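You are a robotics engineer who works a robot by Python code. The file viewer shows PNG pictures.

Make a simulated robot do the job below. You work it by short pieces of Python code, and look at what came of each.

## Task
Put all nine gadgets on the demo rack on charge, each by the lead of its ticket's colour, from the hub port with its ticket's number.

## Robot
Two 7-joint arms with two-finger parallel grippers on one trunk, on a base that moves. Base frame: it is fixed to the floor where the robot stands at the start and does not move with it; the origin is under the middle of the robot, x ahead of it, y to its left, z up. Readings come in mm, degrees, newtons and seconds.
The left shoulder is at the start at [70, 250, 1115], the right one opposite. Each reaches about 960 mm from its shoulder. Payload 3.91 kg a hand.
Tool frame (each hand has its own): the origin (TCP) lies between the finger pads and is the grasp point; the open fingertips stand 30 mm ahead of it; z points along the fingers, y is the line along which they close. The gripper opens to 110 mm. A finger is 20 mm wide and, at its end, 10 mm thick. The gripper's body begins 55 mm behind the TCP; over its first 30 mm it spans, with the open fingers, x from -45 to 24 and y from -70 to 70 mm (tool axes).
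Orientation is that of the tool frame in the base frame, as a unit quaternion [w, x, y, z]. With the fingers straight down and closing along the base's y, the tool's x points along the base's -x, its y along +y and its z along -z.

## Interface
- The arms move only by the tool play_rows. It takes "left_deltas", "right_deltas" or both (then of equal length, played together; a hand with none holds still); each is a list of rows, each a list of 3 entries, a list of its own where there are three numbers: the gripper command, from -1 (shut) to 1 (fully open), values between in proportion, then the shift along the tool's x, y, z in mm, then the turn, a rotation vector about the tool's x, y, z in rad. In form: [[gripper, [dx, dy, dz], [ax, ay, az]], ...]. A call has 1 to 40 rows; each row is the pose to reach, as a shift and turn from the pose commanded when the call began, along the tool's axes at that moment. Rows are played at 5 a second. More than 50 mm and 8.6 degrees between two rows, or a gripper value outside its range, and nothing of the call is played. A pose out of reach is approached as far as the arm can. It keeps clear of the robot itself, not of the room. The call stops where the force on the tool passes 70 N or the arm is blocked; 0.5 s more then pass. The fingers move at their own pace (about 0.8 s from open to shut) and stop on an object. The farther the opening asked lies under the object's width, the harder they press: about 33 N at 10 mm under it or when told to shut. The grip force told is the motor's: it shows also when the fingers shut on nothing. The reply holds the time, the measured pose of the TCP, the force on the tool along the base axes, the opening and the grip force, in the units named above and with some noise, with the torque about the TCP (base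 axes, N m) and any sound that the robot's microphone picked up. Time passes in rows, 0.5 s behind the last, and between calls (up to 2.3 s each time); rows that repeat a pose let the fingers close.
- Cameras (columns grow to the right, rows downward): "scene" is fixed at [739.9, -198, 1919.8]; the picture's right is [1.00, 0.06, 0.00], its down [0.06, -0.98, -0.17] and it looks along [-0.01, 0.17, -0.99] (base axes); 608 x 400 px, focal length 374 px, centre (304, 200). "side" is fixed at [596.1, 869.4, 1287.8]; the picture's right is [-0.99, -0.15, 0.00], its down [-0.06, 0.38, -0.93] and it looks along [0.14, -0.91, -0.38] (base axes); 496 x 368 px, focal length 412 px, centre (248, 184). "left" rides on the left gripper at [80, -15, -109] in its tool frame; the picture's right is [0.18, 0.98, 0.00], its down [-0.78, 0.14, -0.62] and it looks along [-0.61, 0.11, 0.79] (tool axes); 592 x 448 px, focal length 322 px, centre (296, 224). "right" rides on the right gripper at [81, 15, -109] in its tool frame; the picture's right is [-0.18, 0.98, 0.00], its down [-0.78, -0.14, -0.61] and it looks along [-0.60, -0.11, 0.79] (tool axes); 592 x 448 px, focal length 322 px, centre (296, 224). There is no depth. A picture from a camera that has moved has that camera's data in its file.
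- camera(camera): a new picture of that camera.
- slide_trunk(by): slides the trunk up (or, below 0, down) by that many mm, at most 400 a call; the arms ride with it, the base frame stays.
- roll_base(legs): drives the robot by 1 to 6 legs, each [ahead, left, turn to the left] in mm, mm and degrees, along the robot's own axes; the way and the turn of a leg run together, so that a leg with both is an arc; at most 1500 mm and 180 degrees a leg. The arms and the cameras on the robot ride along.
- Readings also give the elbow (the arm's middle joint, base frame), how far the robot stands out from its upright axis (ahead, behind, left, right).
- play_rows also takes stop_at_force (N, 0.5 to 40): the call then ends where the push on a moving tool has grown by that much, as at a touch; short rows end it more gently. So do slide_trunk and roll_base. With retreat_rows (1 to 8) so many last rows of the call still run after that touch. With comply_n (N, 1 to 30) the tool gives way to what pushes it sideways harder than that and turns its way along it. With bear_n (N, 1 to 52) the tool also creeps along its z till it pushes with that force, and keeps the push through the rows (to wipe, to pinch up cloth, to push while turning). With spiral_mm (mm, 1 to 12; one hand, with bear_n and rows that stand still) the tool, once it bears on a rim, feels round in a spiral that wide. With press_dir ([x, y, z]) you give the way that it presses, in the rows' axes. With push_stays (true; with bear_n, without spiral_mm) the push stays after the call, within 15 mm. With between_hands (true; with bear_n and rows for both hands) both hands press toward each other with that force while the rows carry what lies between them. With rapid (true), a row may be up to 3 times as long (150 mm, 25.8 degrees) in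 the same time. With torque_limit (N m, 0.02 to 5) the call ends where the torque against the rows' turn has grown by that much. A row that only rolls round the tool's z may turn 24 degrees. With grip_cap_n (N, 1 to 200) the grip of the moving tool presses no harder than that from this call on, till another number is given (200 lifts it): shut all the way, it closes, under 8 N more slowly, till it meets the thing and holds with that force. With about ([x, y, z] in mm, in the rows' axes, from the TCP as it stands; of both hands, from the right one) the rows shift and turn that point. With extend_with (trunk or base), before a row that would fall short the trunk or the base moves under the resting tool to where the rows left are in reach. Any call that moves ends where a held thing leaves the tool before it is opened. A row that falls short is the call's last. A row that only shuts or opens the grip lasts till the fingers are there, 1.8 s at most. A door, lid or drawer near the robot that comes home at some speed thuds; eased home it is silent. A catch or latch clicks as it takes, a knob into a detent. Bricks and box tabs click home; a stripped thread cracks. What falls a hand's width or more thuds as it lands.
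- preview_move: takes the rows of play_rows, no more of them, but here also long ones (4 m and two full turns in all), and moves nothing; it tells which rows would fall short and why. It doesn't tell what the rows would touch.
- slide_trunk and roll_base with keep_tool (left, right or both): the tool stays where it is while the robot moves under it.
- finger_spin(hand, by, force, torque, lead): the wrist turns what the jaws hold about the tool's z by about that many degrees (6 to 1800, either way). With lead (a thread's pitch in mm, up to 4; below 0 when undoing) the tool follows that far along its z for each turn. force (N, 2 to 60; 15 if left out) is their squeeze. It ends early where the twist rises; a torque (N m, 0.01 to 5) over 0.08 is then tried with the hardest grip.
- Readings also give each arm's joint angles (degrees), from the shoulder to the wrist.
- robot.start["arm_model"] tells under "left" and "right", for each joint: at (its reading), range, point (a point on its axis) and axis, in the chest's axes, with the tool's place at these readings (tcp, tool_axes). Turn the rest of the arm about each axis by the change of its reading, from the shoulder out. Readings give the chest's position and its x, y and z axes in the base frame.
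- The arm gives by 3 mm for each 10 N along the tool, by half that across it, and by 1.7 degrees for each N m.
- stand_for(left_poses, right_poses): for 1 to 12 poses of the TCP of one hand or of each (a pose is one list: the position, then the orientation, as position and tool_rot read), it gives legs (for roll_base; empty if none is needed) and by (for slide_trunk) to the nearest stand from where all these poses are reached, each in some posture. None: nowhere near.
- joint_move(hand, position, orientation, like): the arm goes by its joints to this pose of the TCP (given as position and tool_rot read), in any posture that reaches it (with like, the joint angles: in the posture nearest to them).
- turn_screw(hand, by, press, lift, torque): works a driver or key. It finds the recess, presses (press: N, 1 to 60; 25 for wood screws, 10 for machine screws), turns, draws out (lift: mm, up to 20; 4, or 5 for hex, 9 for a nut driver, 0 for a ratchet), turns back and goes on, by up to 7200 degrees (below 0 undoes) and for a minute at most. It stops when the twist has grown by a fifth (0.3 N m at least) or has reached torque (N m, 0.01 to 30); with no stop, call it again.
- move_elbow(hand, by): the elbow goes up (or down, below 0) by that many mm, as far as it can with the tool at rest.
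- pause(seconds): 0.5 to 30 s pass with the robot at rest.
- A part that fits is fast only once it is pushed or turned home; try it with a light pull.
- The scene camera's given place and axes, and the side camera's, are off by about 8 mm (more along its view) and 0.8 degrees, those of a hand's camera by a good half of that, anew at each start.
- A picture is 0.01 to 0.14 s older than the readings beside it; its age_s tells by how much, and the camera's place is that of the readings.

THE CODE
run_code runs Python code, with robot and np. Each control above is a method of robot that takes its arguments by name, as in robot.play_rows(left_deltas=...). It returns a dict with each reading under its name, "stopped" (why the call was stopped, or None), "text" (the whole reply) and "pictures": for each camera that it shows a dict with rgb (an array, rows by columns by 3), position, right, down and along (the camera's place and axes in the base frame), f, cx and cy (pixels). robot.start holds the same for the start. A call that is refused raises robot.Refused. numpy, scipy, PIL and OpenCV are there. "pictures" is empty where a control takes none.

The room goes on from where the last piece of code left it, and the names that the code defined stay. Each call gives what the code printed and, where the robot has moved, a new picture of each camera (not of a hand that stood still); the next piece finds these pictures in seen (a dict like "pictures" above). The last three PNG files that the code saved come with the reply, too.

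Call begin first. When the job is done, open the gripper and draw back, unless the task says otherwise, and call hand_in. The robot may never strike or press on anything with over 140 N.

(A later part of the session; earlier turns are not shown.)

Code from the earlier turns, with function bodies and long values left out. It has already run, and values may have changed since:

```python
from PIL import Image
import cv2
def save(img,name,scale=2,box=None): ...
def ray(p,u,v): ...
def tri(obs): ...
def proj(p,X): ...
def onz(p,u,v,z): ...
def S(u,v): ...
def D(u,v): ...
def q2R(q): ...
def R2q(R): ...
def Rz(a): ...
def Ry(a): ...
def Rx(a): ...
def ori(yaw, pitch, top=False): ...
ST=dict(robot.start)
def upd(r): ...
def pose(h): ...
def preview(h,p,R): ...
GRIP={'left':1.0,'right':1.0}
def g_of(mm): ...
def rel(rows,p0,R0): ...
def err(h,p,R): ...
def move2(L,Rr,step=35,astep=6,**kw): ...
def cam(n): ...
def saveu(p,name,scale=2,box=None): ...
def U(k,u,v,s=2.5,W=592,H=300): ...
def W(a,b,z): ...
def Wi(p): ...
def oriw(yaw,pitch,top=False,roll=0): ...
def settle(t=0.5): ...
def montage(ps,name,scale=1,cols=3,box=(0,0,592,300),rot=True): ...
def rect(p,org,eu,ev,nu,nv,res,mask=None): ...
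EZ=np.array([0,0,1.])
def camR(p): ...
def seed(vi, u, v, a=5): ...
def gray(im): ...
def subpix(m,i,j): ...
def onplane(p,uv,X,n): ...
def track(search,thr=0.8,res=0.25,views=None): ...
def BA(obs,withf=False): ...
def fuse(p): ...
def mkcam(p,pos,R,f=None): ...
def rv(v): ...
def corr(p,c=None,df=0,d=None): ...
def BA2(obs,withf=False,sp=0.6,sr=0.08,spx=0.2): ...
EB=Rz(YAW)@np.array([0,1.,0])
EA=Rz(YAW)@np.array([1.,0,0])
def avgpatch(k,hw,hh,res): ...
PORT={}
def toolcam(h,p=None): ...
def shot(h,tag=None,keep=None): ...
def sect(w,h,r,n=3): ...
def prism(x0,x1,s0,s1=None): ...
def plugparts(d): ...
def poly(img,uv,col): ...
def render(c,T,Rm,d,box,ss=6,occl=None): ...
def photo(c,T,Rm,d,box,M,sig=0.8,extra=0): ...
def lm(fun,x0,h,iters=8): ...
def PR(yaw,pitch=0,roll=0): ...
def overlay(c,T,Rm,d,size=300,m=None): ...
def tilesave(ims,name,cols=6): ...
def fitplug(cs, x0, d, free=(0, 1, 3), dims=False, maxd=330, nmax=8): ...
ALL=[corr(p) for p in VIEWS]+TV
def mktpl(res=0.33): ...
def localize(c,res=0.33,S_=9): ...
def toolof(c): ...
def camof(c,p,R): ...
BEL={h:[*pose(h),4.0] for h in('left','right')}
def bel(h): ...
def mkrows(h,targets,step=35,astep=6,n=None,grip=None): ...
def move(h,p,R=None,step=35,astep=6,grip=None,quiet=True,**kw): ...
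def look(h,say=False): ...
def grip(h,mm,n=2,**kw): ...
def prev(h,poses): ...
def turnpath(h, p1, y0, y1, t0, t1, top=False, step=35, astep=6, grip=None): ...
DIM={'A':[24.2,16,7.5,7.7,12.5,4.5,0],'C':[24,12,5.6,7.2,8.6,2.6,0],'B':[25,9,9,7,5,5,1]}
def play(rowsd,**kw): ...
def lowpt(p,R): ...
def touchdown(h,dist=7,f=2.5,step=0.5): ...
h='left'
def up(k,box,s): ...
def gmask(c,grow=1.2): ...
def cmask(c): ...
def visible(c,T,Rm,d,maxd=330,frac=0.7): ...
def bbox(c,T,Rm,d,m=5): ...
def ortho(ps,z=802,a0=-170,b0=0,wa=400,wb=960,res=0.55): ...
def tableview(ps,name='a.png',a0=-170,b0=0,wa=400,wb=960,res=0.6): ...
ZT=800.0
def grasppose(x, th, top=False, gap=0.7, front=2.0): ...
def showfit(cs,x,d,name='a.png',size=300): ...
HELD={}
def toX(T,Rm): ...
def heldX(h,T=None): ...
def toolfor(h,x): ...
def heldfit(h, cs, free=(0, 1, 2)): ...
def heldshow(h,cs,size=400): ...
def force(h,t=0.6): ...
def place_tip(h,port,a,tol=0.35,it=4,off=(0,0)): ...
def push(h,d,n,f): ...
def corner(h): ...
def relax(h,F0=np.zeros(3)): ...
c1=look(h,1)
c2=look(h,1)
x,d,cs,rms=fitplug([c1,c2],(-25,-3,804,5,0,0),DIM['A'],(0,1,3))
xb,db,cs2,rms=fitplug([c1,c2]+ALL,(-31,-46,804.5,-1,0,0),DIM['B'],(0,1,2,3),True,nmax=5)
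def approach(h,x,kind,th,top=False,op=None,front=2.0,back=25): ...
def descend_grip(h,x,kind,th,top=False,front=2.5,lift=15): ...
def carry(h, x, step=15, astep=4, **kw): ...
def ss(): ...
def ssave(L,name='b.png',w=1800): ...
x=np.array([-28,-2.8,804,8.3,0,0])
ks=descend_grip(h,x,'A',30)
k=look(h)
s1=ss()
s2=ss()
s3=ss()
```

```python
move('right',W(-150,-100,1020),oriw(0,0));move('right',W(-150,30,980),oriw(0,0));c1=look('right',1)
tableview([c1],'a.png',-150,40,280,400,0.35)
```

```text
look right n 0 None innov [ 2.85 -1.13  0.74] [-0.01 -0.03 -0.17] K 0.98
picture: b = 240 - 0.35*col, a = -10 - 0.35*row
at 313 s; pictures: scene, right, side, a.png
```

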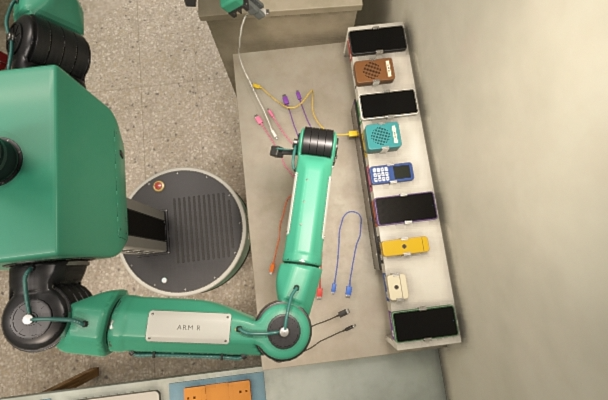

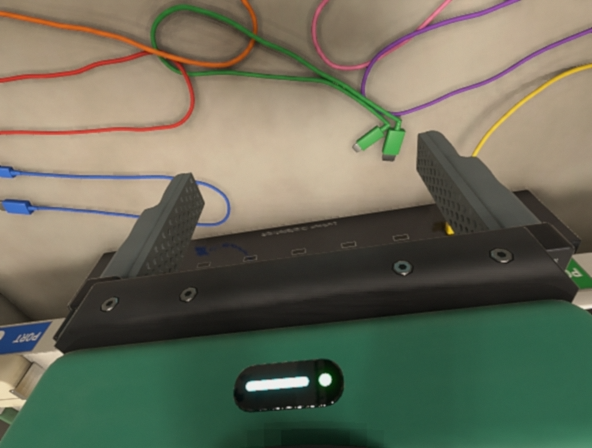

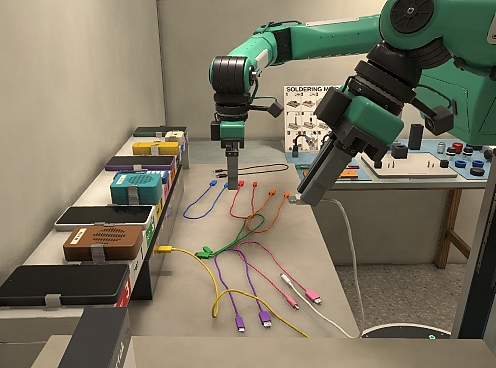

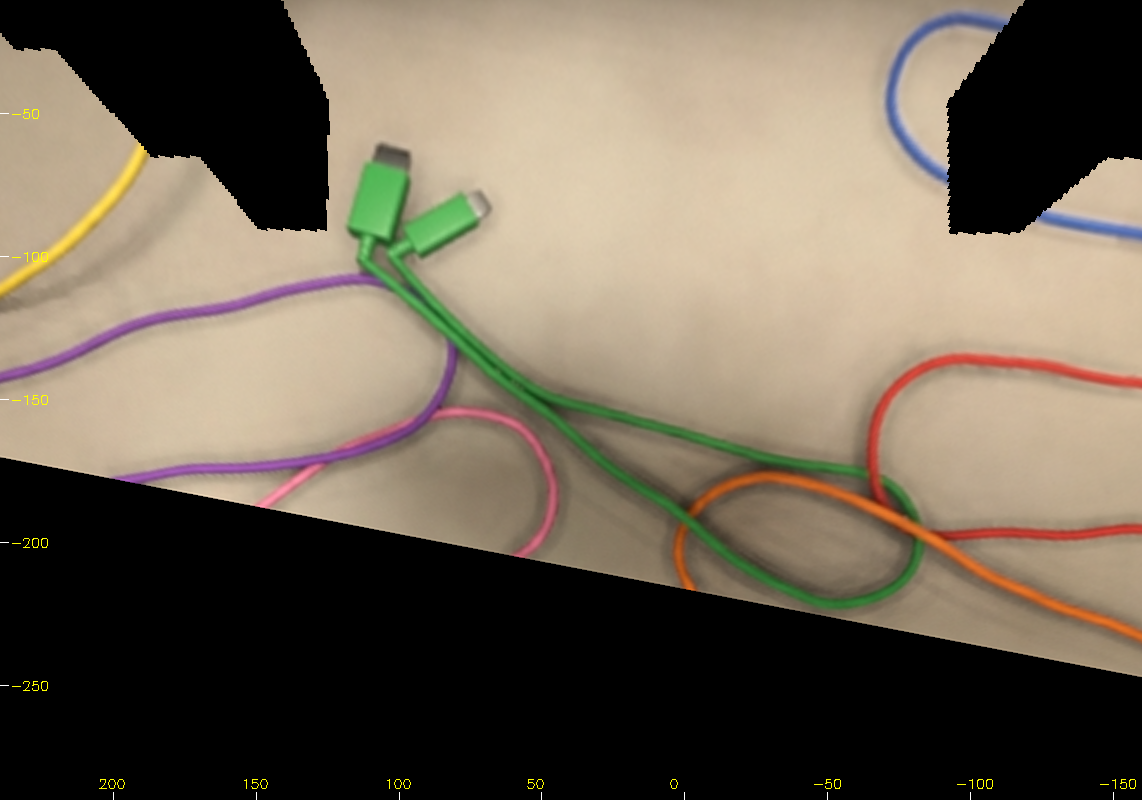

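```python
move('right',W(-150,-100,1050),oriw(0,5));move('right',W(-250,-330,1150),oriw(0,25))
for xs in ([(-200,330,1200,0,0,0),(-220,200,1340,0,0,0),(-240,40,1340,0,0,0)],[(-200,330,1200,0,10,0),(-200,200,1340,0,20,0),(-230,40,1340,0,20,0),(-230,40,1300,0,20,0),(-150,120,1150,0,0,0)]):
    print(prev(h,[toolfor(h,x) for x in xs]))
```

```text
every row is in reach
every row is in reach
at 317 s; pictures: scene, right, side
```

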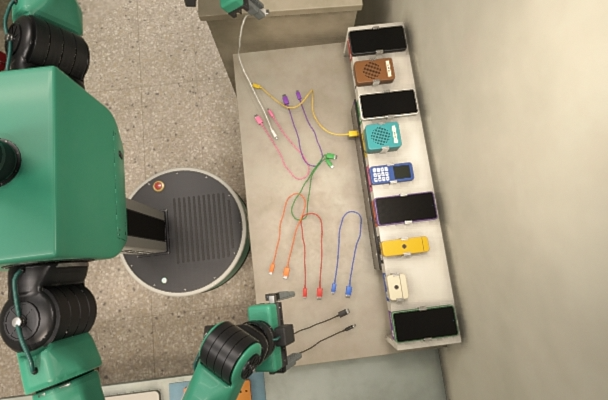

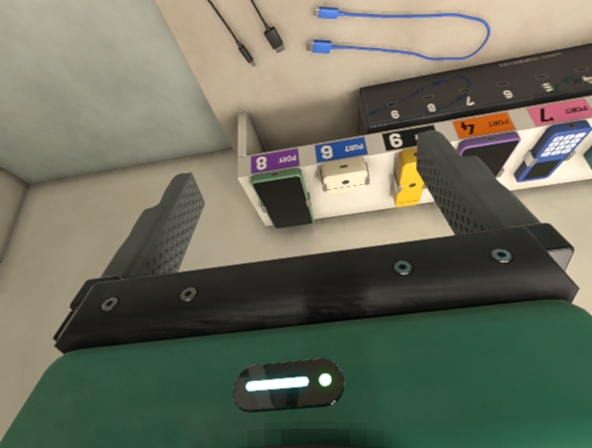

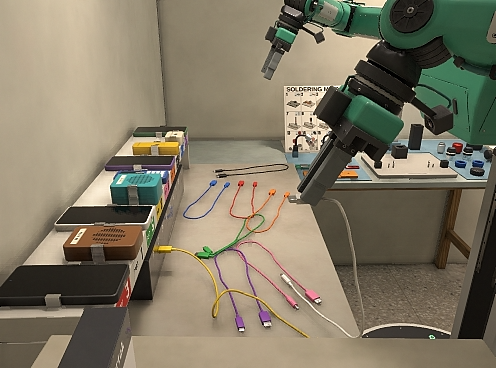

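```python
carry(h,(-200,260,1220,0,10,0));s1=ss()
carry(h,(-200,200,1350,0,20,0));s2=ss()
carry(h,(-225,50,1350,0,20,0),step=10);settle(2);s3=ss()
ssave([s1,s2,s3],w=1300)
```

```text
at 331 s; pictures: scene, left, side, b.png
```

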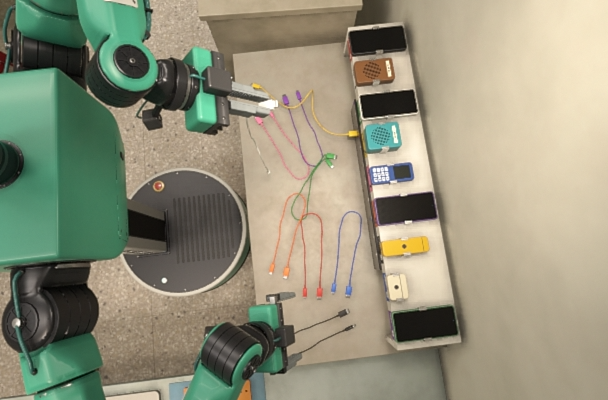

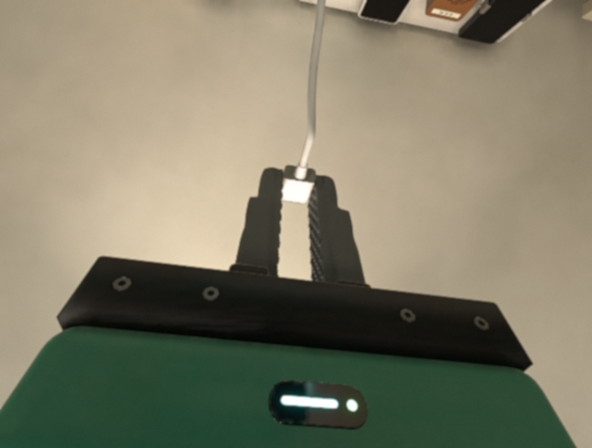

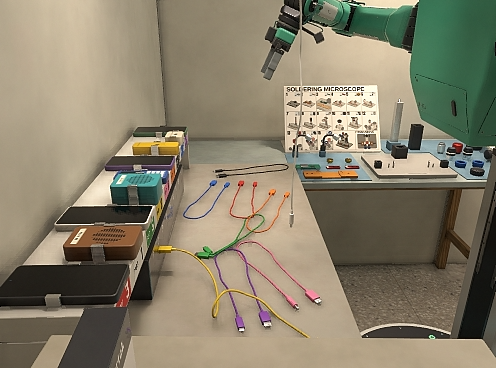

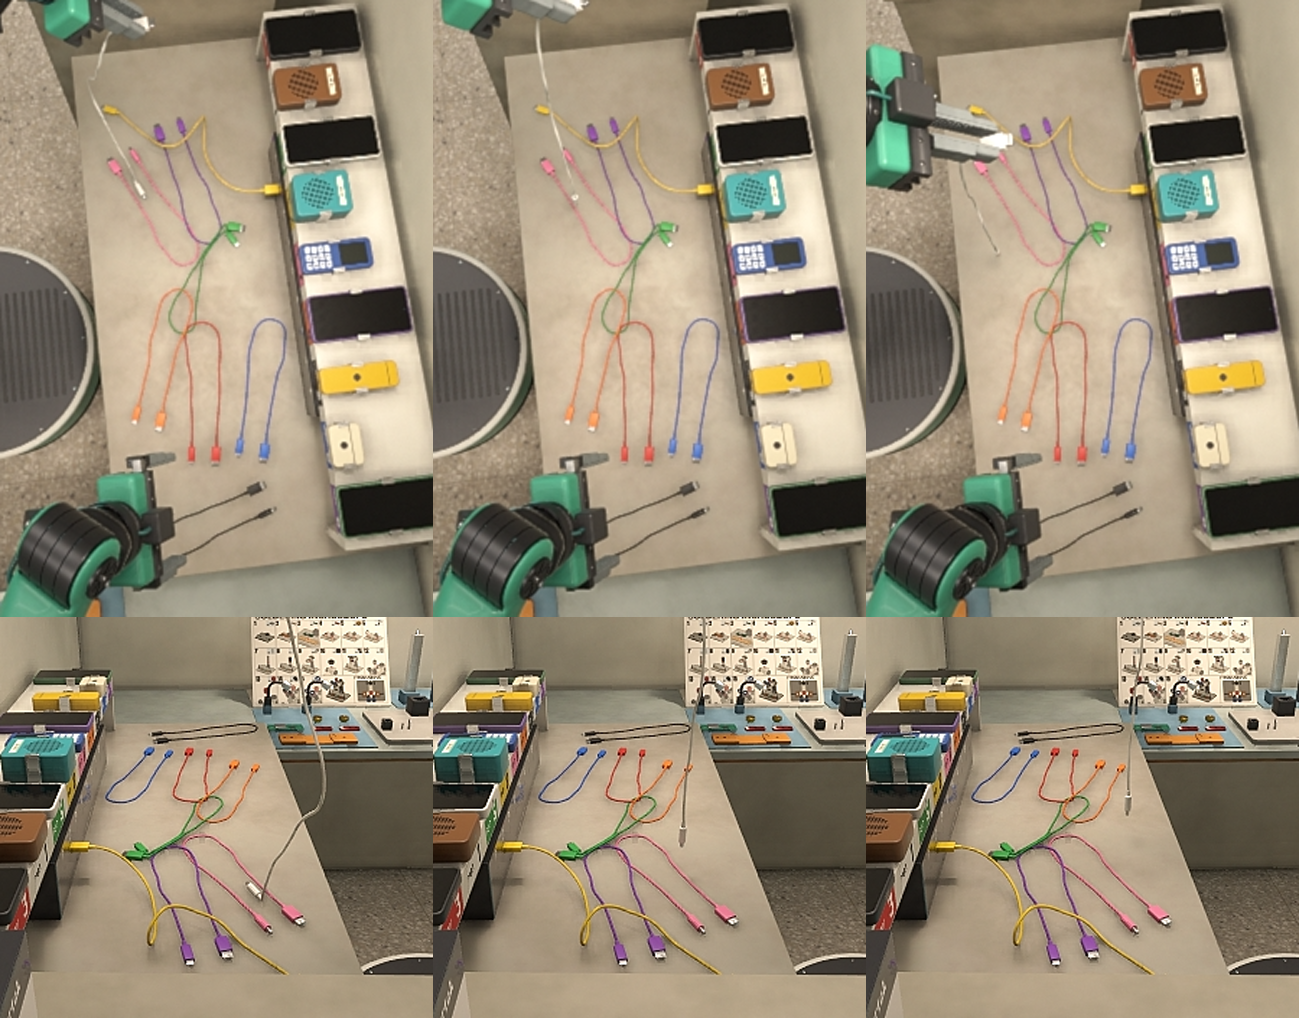

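```python
carry(h,(-222,-25,1345,0,20,0),step=8);settle(1.5)
carry(h,(-222,-20,1305,0,20,0),step=6)
carry(h,(-215,40,1250,0,20,0),step=8);s1=ss()
carry(h,(-200,130,1150,0,10,0),step=10);s2=ss()
carry(h,(-120,200,1030,0,0,0),step=10);s3=ss()
carry(h,(-70,208,900,0,0,0),step=10)
carry(h,(-35,208,852,0,0,0),step=10);k=look(h,1)
ssave([s1,s2,s3],w=1300)
tilesave(heldshow(h,[ks[2],k],500),'a.png')
```

```text
look left n 5 0.024265209088000006 innov [ 0.18  0.87 -1.34] [-0.16 -0.04  0.06] K 1.00
at 356 s; pictures: scene, left, side, b.png, a.png
```

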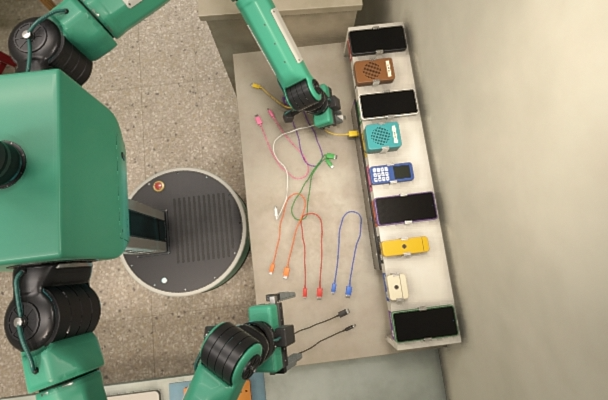

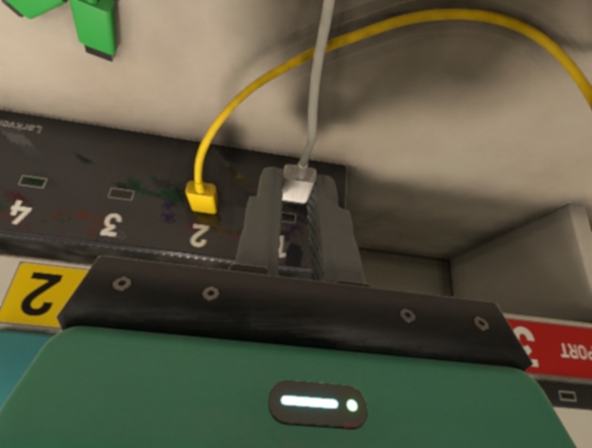

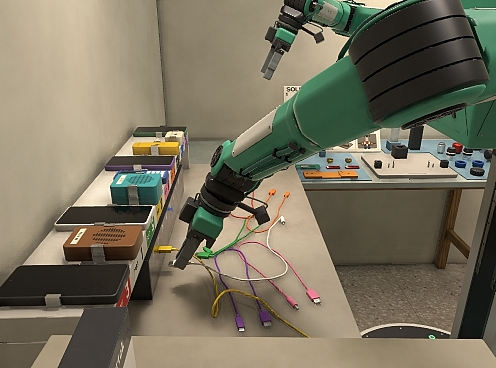

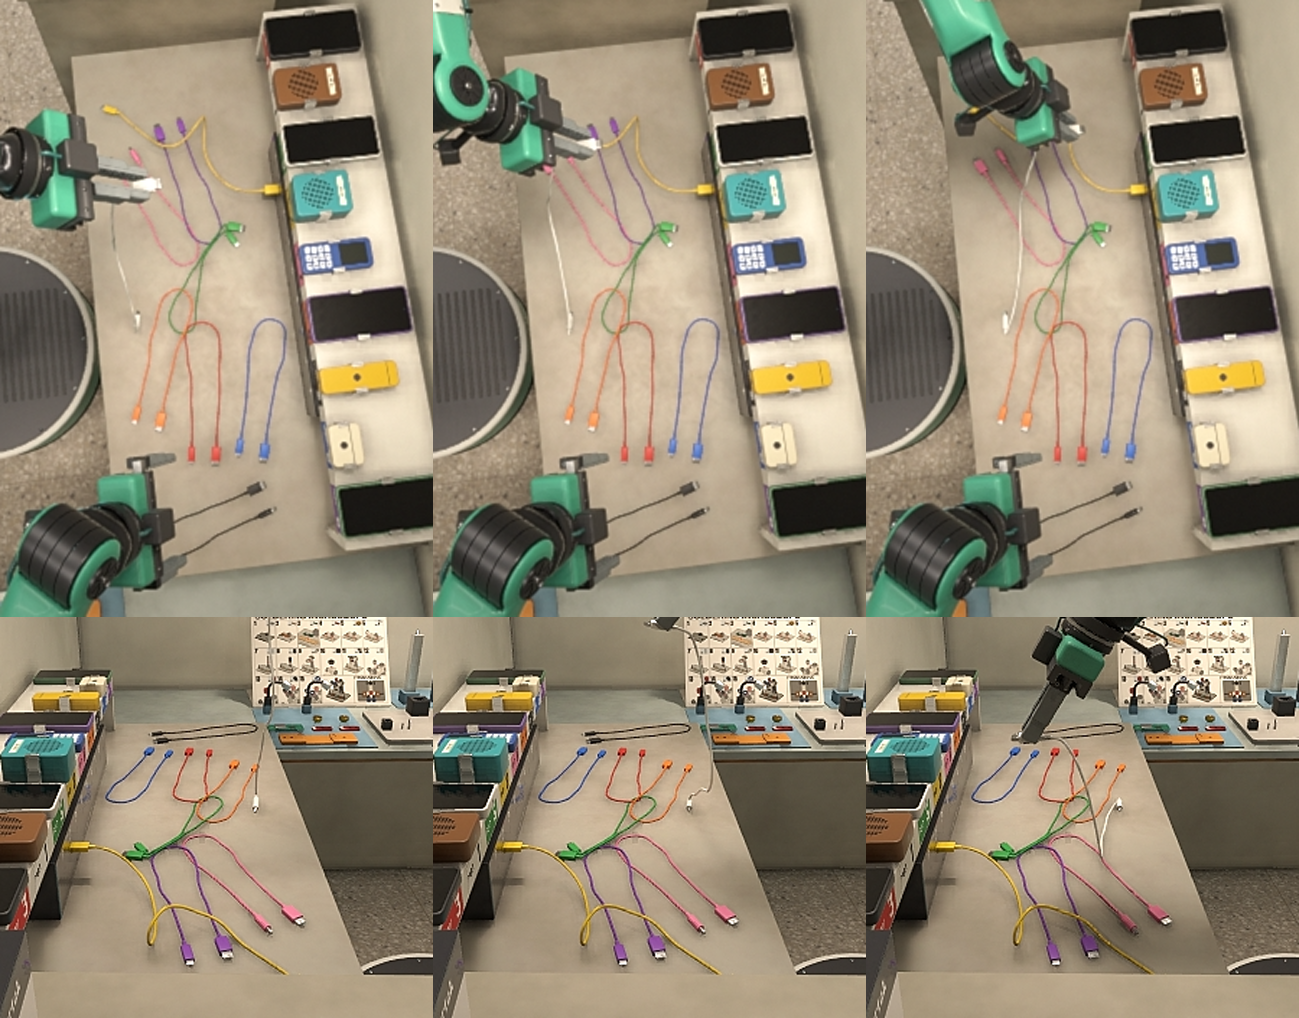

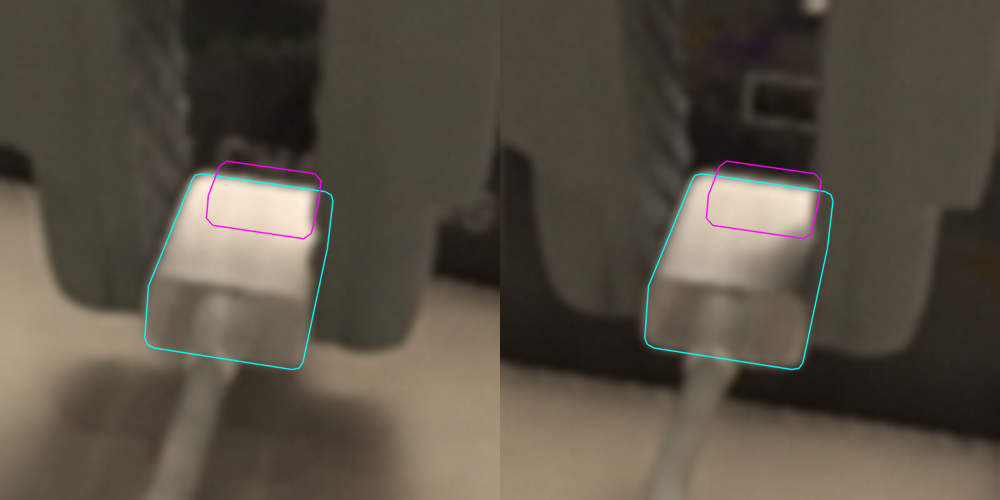

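```python
def insert(h,port,off=(0,0),fmax=17,step=1.5,say=True):
    d=DIM[HELD[h][2]];P0=np.r_[Wi(PORT[port]),0,0,0]
    place_tip(h,port,-d[3]-4,off=off);F0=force(h,1.5);last=heldX(h)[0];snap=False;log=[]
    for i in range(24):
        r=push(h,step,3,12);snap=snap or 'heard' in r;BEL[h][2]=max(BEL[h][2],1.0);c=look(h);F=force(h)-F0;x=heldX(h)-P0
        log.append('a %.1f (%.1f %.1f) F %.0f %.0f %.0f n%d%s'%(*x[:3],*F,c['nloc'],' '+str(r['heard']) if 'heard' in r else ''))
        if r['stopped'] or F[0]<-fmax or (F[0]<-14 and not snap and x[0]<-d[3]+2.5): break
    if say: print(' | '.join(log))
    ok=x[0]>-2.0
    print('IN' if ok else 'NOT IN','snap',snap,'corner %.1f'%corner(h));return ok,F0,c
def letgo(h,F0,op=None,back=15,upz=20):
    relax(h,F0);grip(h,op or DIM[HELD[h][2]][1]+10);BEL[h][2]=9;k=look(h)
    p,R=bel(h);move(h,p-EA*back+EZ*upz,step=8);return k,look(h)
def seatpic(c,port,kind,res=0.14,n=300):
    P_=Wi(PORT[port]);d=DIM[kind]
    im=rect(c,W(-12,P_[1],P_[2]+d[2]/2),-EB,-EA,n,n,res).copy()
    for a in(0,-d[0]):
        v=int((n-1)/2-(a+12)/res);cv2.line(im,(0,v),(n//4,v),(0,255,255),1);cv2.line(im,(3*n//4,v),(n,v),(0,255,255),1)
    return im
ok,F0,c=insert(h,'hp1')
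if ok:
    k5,k6=letgo(h,F0);move(h,W(-75,208,960),oriw(0,0),grip=1);k9=look(h)
    tilesave(heldshow(h,[c],300)+[seatpic(k9,'hp1','A'),seatpic(k9,'hp2','A')],'a.png')
```

```text
at [-11.44   0.22  -0.01   0.03  -0.16  -0.07] n 2
SOUND heard snap
a -10.9 (-0.1 0.1) F -1 1 -0 n2 | a -9.2 (0.3 0.1) F -1 -1 0 n2 | a -8.2 (-0.5 -0.1) F -2 1 1 n2 | a -6.8 (0.1 0.3) F -5 1 1 n3 | a -6.2 (0.1 0.4) F -5 2 -0 n3 | a -5.4 (-0.1 0.4) F -8 1 2 n3 | a -4.9 (-0.1 0.4) F -10 1 2 n3 | a -4.5 (-0.1 0.5) F -12 2 2 n3 | a -4.0 (-0.2 0.4) F -13 2 2 n3 | a -0.9 (-0.3 0.3) F -11 2 2 n3 snap | a 0.4 (-0.3 0.3) F -12 2 1 n3 | a 0.6 (-0.3 0.2) F -14 3 2 n3 | a 0.5 (-0.3 0.3) F -16 2 2 n3 | a 0.7 (-0.4 0.2) F -21 3 3 n3
IN snap True corner -2.5
relaxed [-0.8   1.77 -1.  ] [  0.32 207.93 849.77   0.18  -0.29  -0.  ]
at 397 s; pictures: scene, left, side, a.png
```

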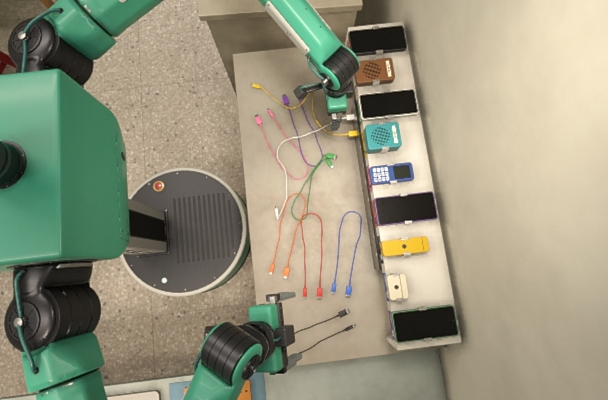

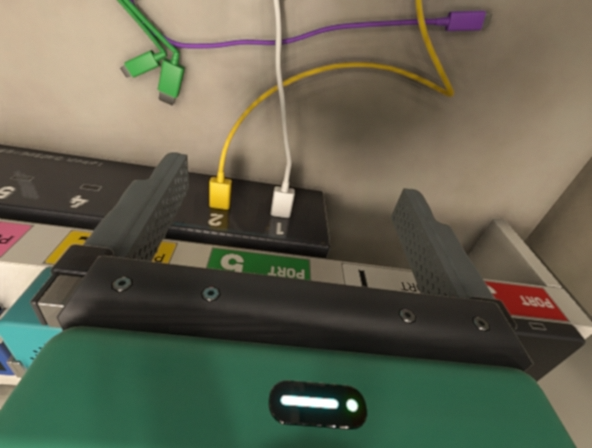

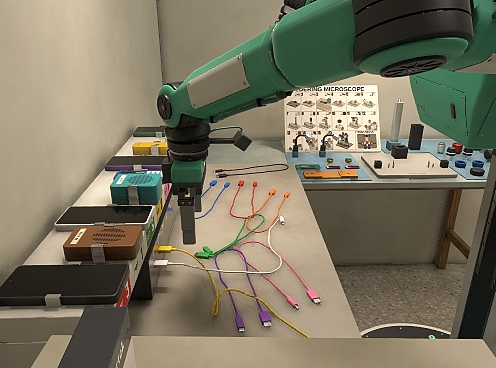

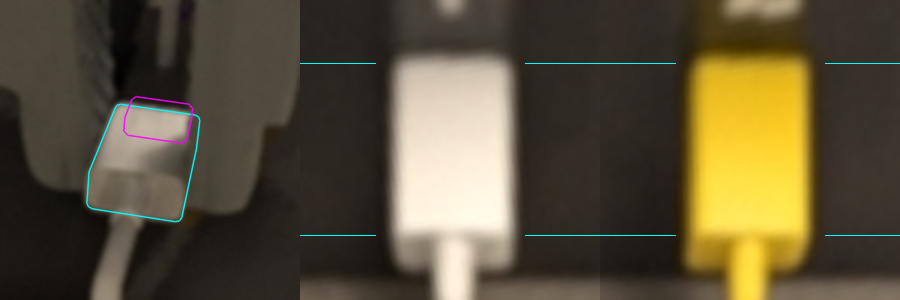

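```python
def home(h,grip=1):
    s=1 if h=='left' else -1;p,R=bel(h);q=Wi(p)
    if q[2]<1000: move(h,W(min(q[0],-110),q[1],1030),R,grip=grip)
    move(h,W(-200,380*s,1130),oriw(0,15),grip=grip)
home('left')
h='right'
move(h,W(-150,-50,1020),oriw(0,0));move(h,W(-135,80,950),oriw(0,0));c1=look(h,1)
move(h,W(-115,70,930),oriw(-30,5));c2=look(h,1)
DIM['C']=[24,12,6,7,8.4,2.6,0]
xa,d,cs,rms=fitplug([c1,c2],(-68,103,804,-10,0,0),DIM['A'],(0,1,2,3,4,5));print(xa,rms,len(cs))
xc,d,cs,rms=fitplug([c1,c2],(-84,74,803,-60,0,0),DIM['C'],(0,1,2,3,4,5));print(xc,rms,len(cs))
tilesave([overlay(c,W(*x[:3]),PR(*x[3:]),DIM[k],400,55) for c in(c1,c2) for x,k in((xa,'A'),(xc,'C'))],'a.png')
def footprint(im,geo,x,th,op,front,top=False,col=(255,0,255)):
    a0,b0,wa,wb,res=geo;p,R=grasppose(x,th,top,front=front)
    for s in(-1,1):
        q=Wi(np.array([p+R@np.array([xx,s*yy,30.]) for xx,yy in((10,op/2),(10,op/2+10),(-10,op/2+10),(-10,op/2))]))
        cv2.polylines(im,[np.round(np.c_[(b0+wb/2-q[:,1])/res,(a0+wa/2-q[:,0])/res]).astype(np.int32)],True,col,1)
geo=(-95,85,110,140,0.2);im=ortho([c1],804,*geo);footprint(im,geo,xc,0,19,-10);Image.fromarray(im).save('b.png')
```

```text
look right n 0 None innov [-1.73  0.8  -1.75] [ 0.11  0.03 -0.06] K 0.98
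look right n 3 0.09537592880109003 innov [ 0.35 -0.12  0.52] [-0.41 -0.07  0.27] K 0.98
[-67.95 103.99 797.67 -15.48   1.88   0.51] 8.928163020147379 2
[-83.21  75.45 801.34 -60.35   1.3   10.66] 9.626952851217744 2
at 407 s; pictures: scene, right, left, side, a.png, b.png
```

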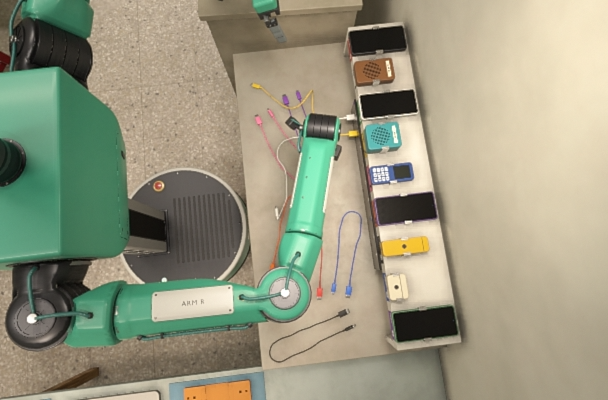

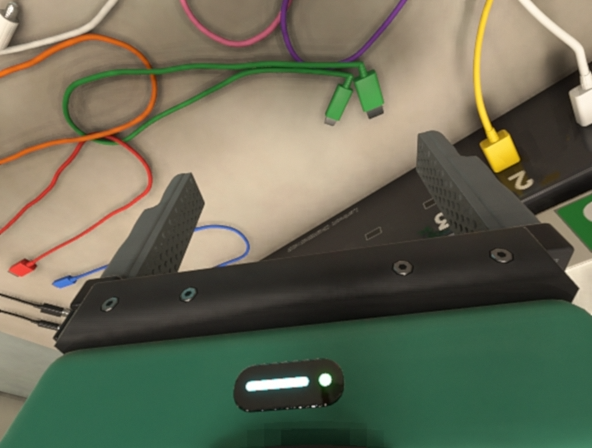

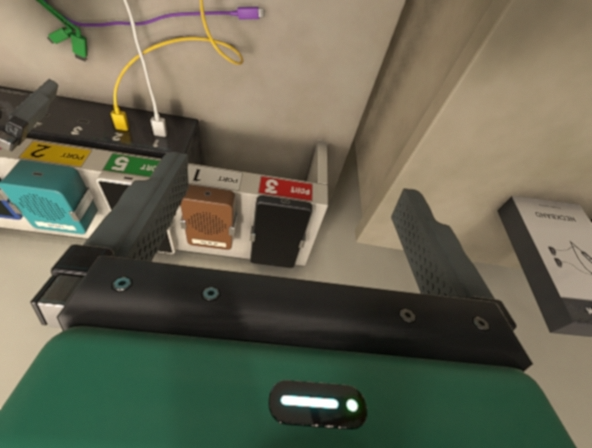

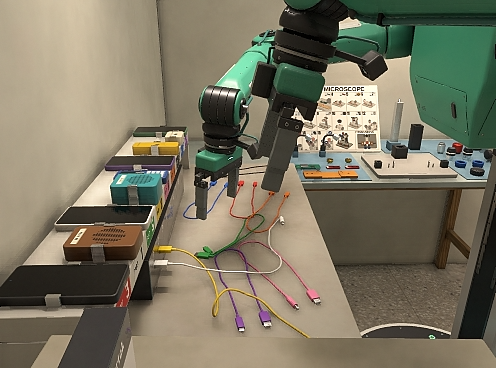

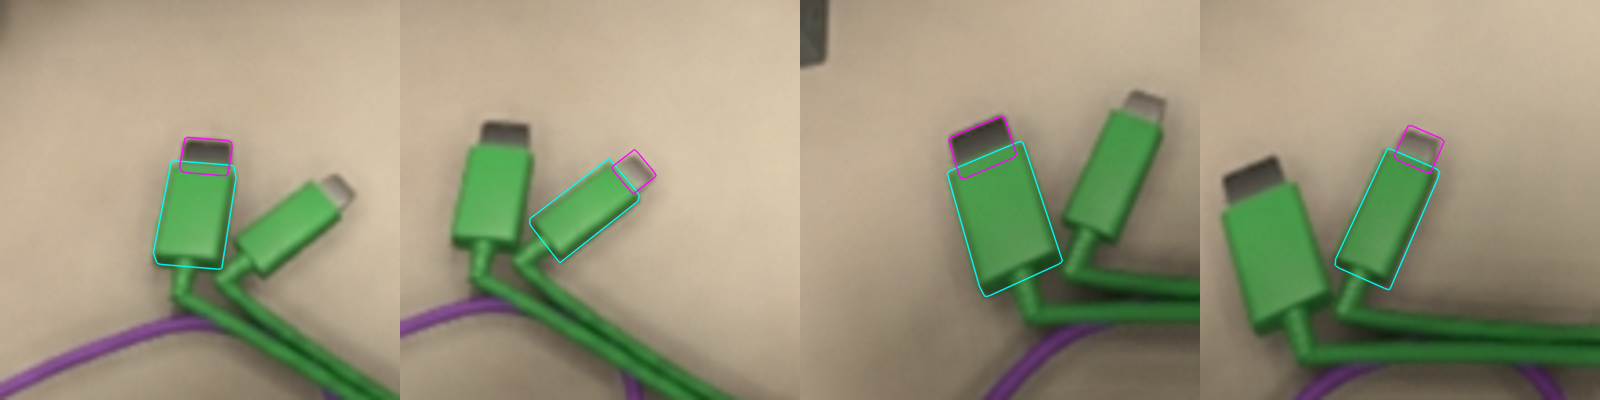

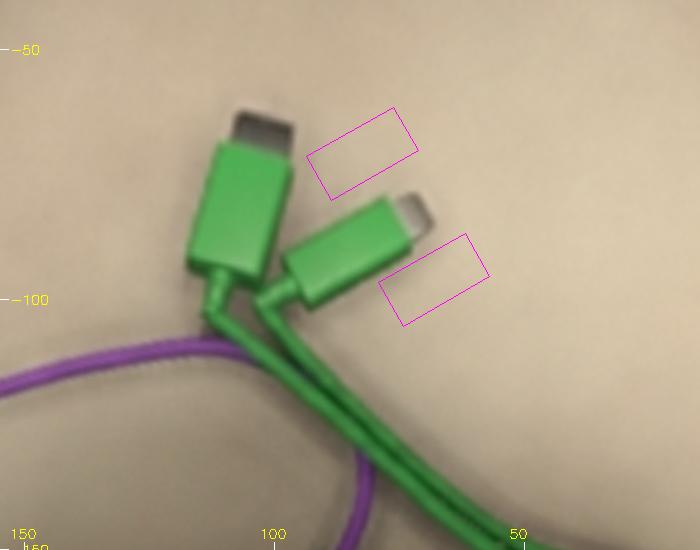

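```python
move(h,W(-150,60,1010),oriw(-30,5),grip=g_of(19))
play({h:turnpath(h,W(-150,60,1010),150,-60,-5,10,top=True,astep=7)});look(h)
xc,d,cs,rms=fitplug([c1,c2],(-84,74,803,-60,0,0),DIM['C'],(0,1,3));print(xc)
ks=approach(h,xc,'C',10,True,op=19,front=-10)
xc,d,cs,rms=fitplug(ks+[c1,c2],xc,DIM['C'],(0,1,3));print(xc);showfit(ks,xc,d)
```

```text
[-84.4   75.46 803.   -59.95   0.     0.  ]
refit [-84.43  75.67 802.68 -60.19   4.98   8.96] 8.2 2 [74.7, -0.8, -96.6, 63.8, -109.4, 83.5, 128.5]
[-84.56  75.55 803.   -59.8    0.     0.  ]
at 419 s; pictures: scene, right, side, a.png
```

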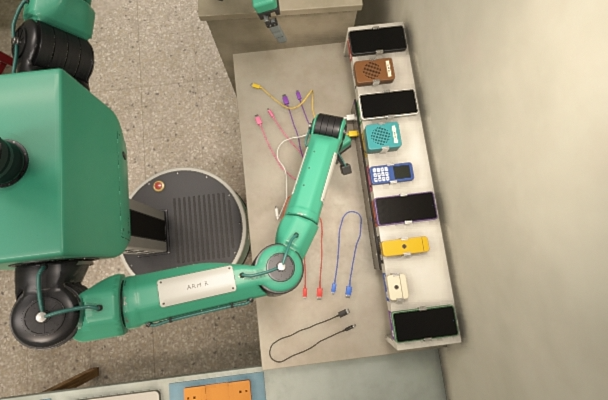

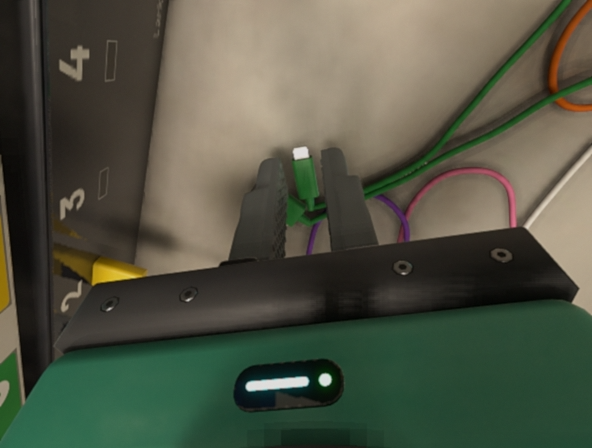

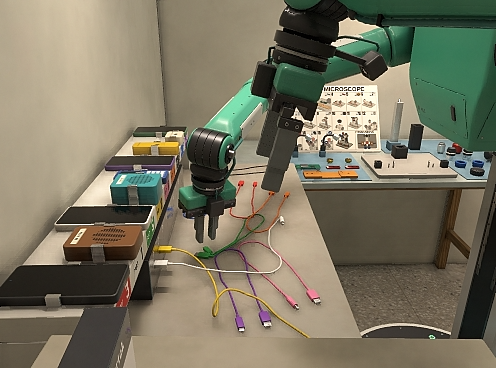

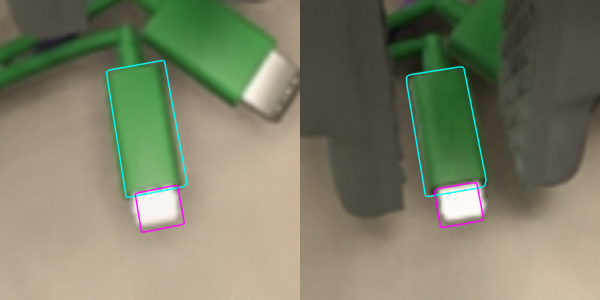

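```python
ks=descend_grip(h,xc,'C',10,True,front=-10)
carry(h,(-100,55,870,-20,0,0),step=8);s1=ss()
carry(h,(-190,50,930,50,0,0),step=10,astep=5)
carry(h,(-300,90,880,115,0,0),step=10,astep=5);s2=ss();k=look(h)
tilesave(heldshow(h,ks+[k],300),'a.png');ssave([s1,s2],w=1000)
```

```text
STOPPED: stopped in row 12 (right hand): the force on the tool changed by as much as was asked; the commanded pose now lies on the row's line, as far along as the tool got
touch: lowest corner z 799.91 F [0.3, -0.1, 0.9]
before closing [-85.33  74.75 803.   -60.05   0.     0.  ] df 0.30 u [ 0.25 -0.03] in tool [ 0.49  0.13 30.01] rms 6.5
grip (11.1, 33.0)
at 439 s; pictures: scene, right, side, a.png, b.png
```

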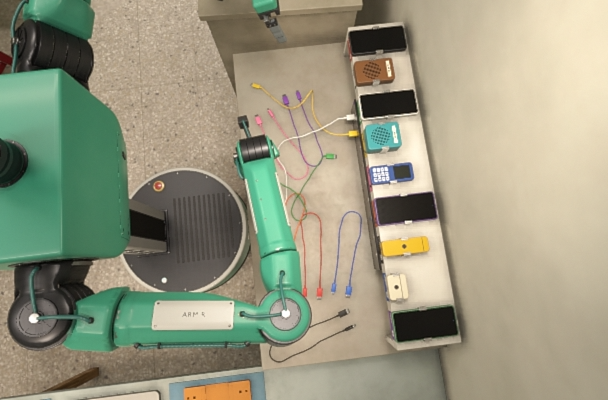

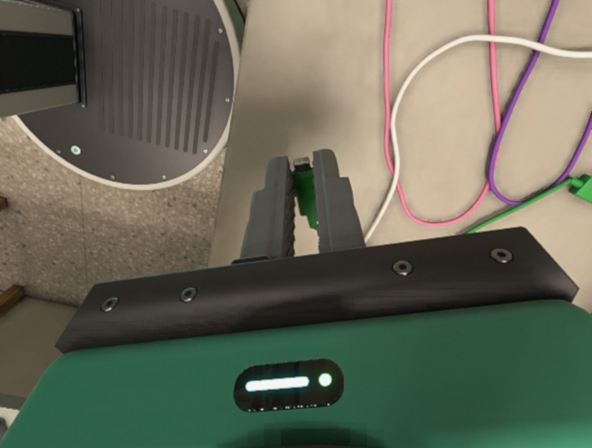

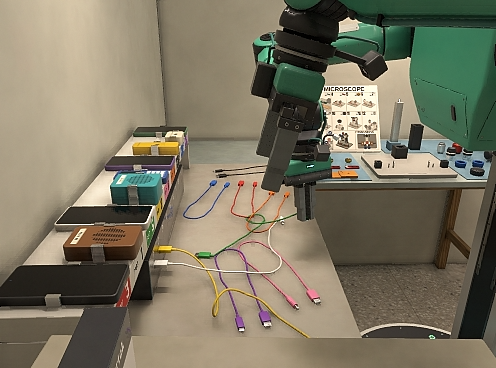

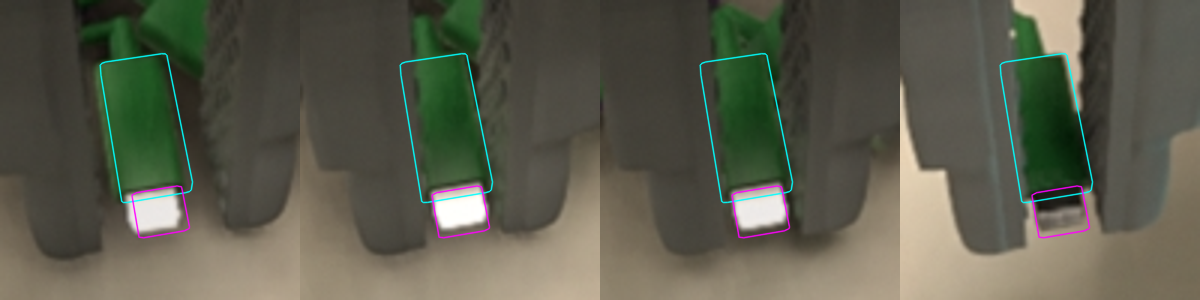

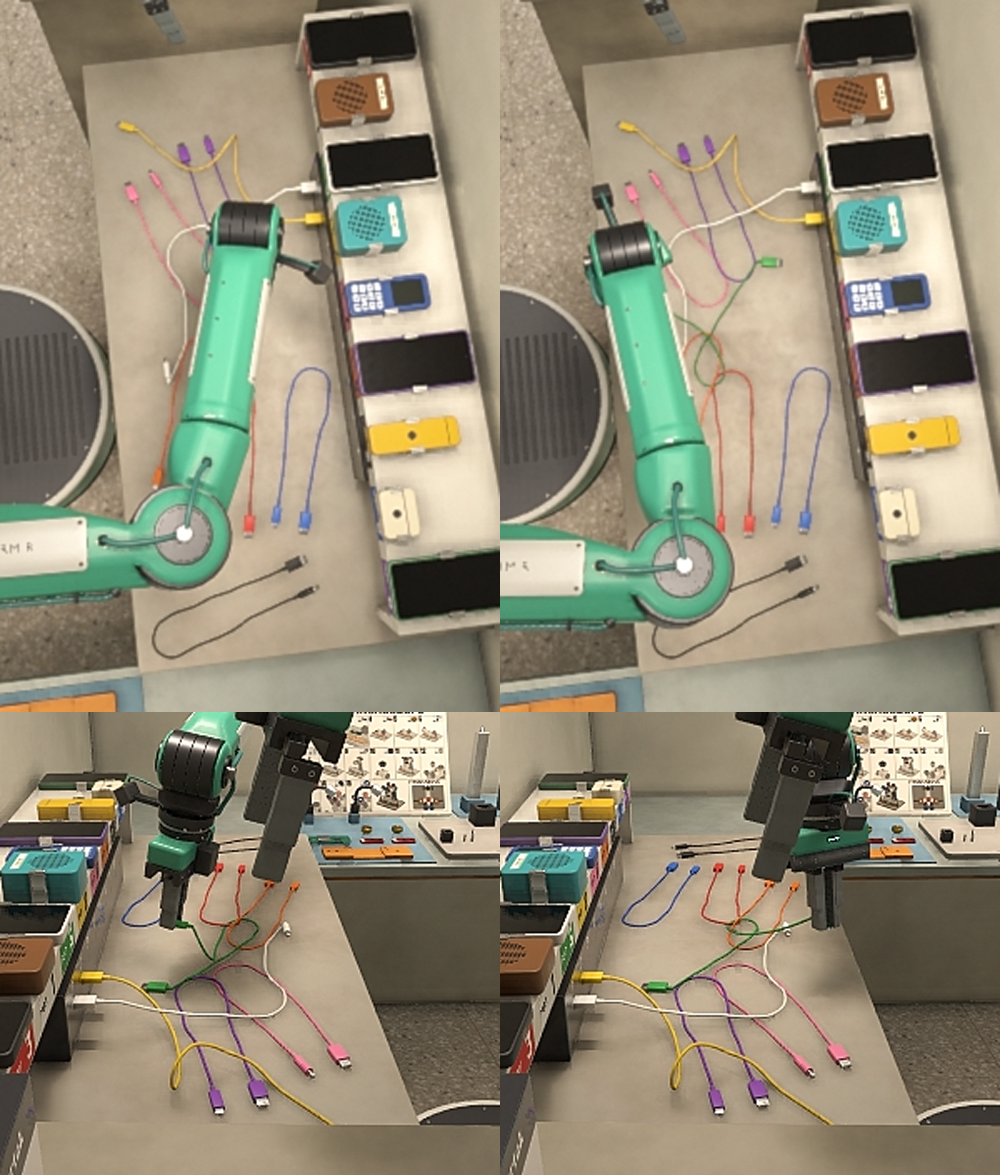

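```python
def setdown(h,a,b,yaw,op=20):
    d=DIM[HELD[h][2]];z=ZT+d[2]/2
    carry(h,(a,b,z+15,yaw,0,0),step=10);look(h);carry(h,(a,b,z+3,yaw,0,0),step=4);look(h)
    touchdown(h,5,3,0.4);p,R=bel(h);move(h,p+EZ*0.5);grip(h,op);k=look(h);p,R=bel(h);move(h,p+EZ*25,step=8);k2=look(h);move(h,p+EZ*110,step=25);return [k,k2,look(h)]
kk=setdown(h,-308,105,115)
print(ST['right_joint angles'])
play({h:turnpath(h,W(-200,60,1000),115,180,10,0,top=True,grip=1)});c0=look(h)
move(h,W(-135,80,950),oriw(0,0));c1=look(h,1)
move(h,W(-115,90,935),oriw(0,8));c2=look(h,1)
tableview([kk[2],c0,c1,c2],'a.png',-185,40,370,480,0.45)
```

```text
touch: lowest corner z 800.44 F [1.0, -0.3, 2.8]
[85.1, 9.7, -101.1, 107.5, -95.6, 70.5, -16.4]
look right n 0 None innov [1.07 1.65 2.24] [-0.12 -0.24  0.08] K 0.97
look right n 2 None innov [-0.28 -0.1  -0.99] [-0.05  0.04  0.07] K 0.65
picture: b = 280 - 0.45*col, a = 0 - 0.45*row
at 457 s; pictures: scene, right, side, a.png
```

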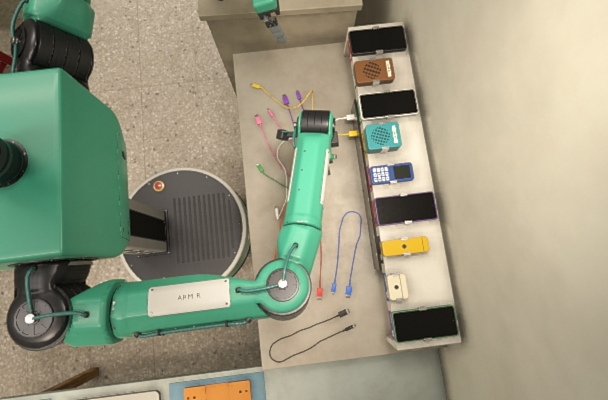

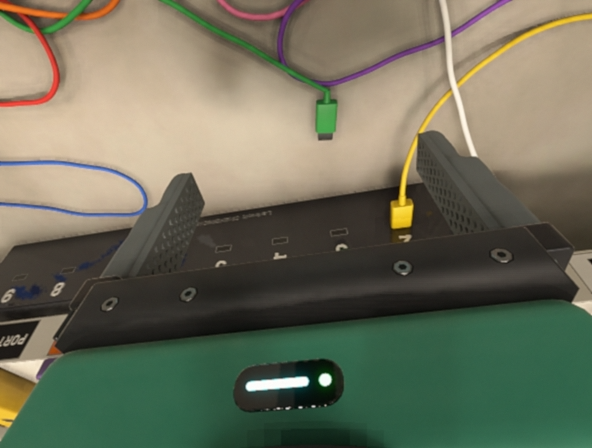

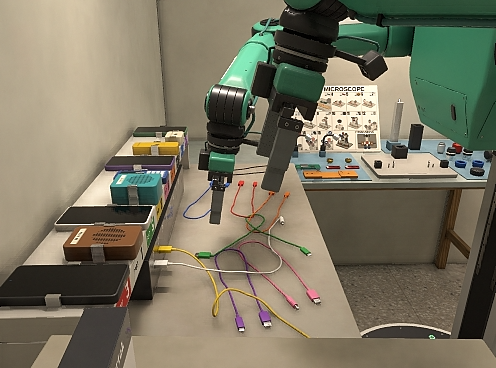

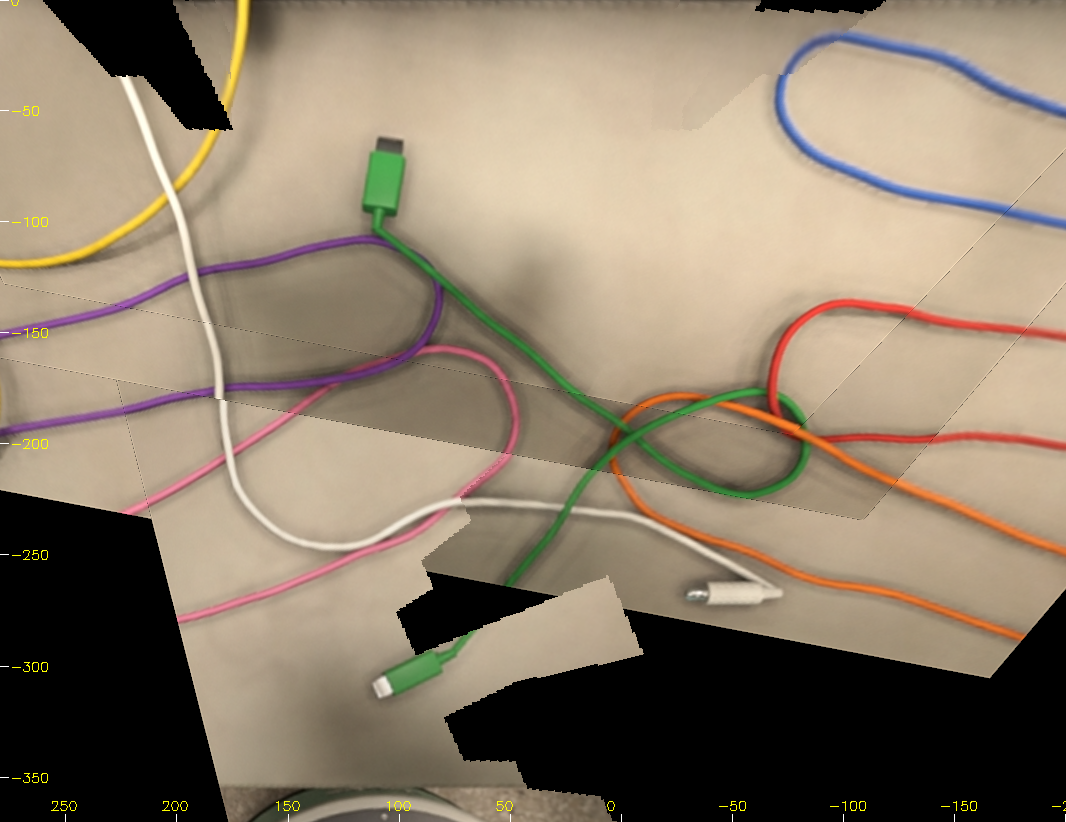

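```python
x,d,cs,rms=fitplug([c1,c2],(-70,105,804,-6,0,0),DIM['A'],(0,1,3));print(x,rms,len(cs))
ks0=approach(h,x,'A',30)
ks=descend_grip(h,x,'A',30)
carry(h,(-65,80,860,0,0,0),step=8)
carry(h,(-35,0,852,0,0,0),step=10);k=look(h,1)
tilesave([overlay(c,W(*x[:3]),PR(*x[3:]),d,300,45) for c in cs]+heldshow(h,ks+[k],300),'a.png')
```

```text
[-72.64 105.09 804.    -9.09   0.     0.  ] 5.473515364963837 2
refit [-72.25 105.47 803.76  -8.74  -2.37   0.03] 10.1 2 [83.2, -3.0, -115.4, 77.6, -124.1, 68.7, -74.4]
touch: lowest corner z 798.96 F [0.5, -0.5, 2.8]
before closing [-71.86 104.98 804.    -8.97   0.     0.  ] df 0.79 u [0.38 0.15] in tool [-9.22 -0.23 37.17] rms 8.7
grip (14.7, 33.3)
look right n 11 0.023763941949539458 innov [-0.06 -0.43  0.2 ] [-0.07 -0.1  -0.3 ] K 0.97
at 475 s; pictures: scene, right, side, a.png
```

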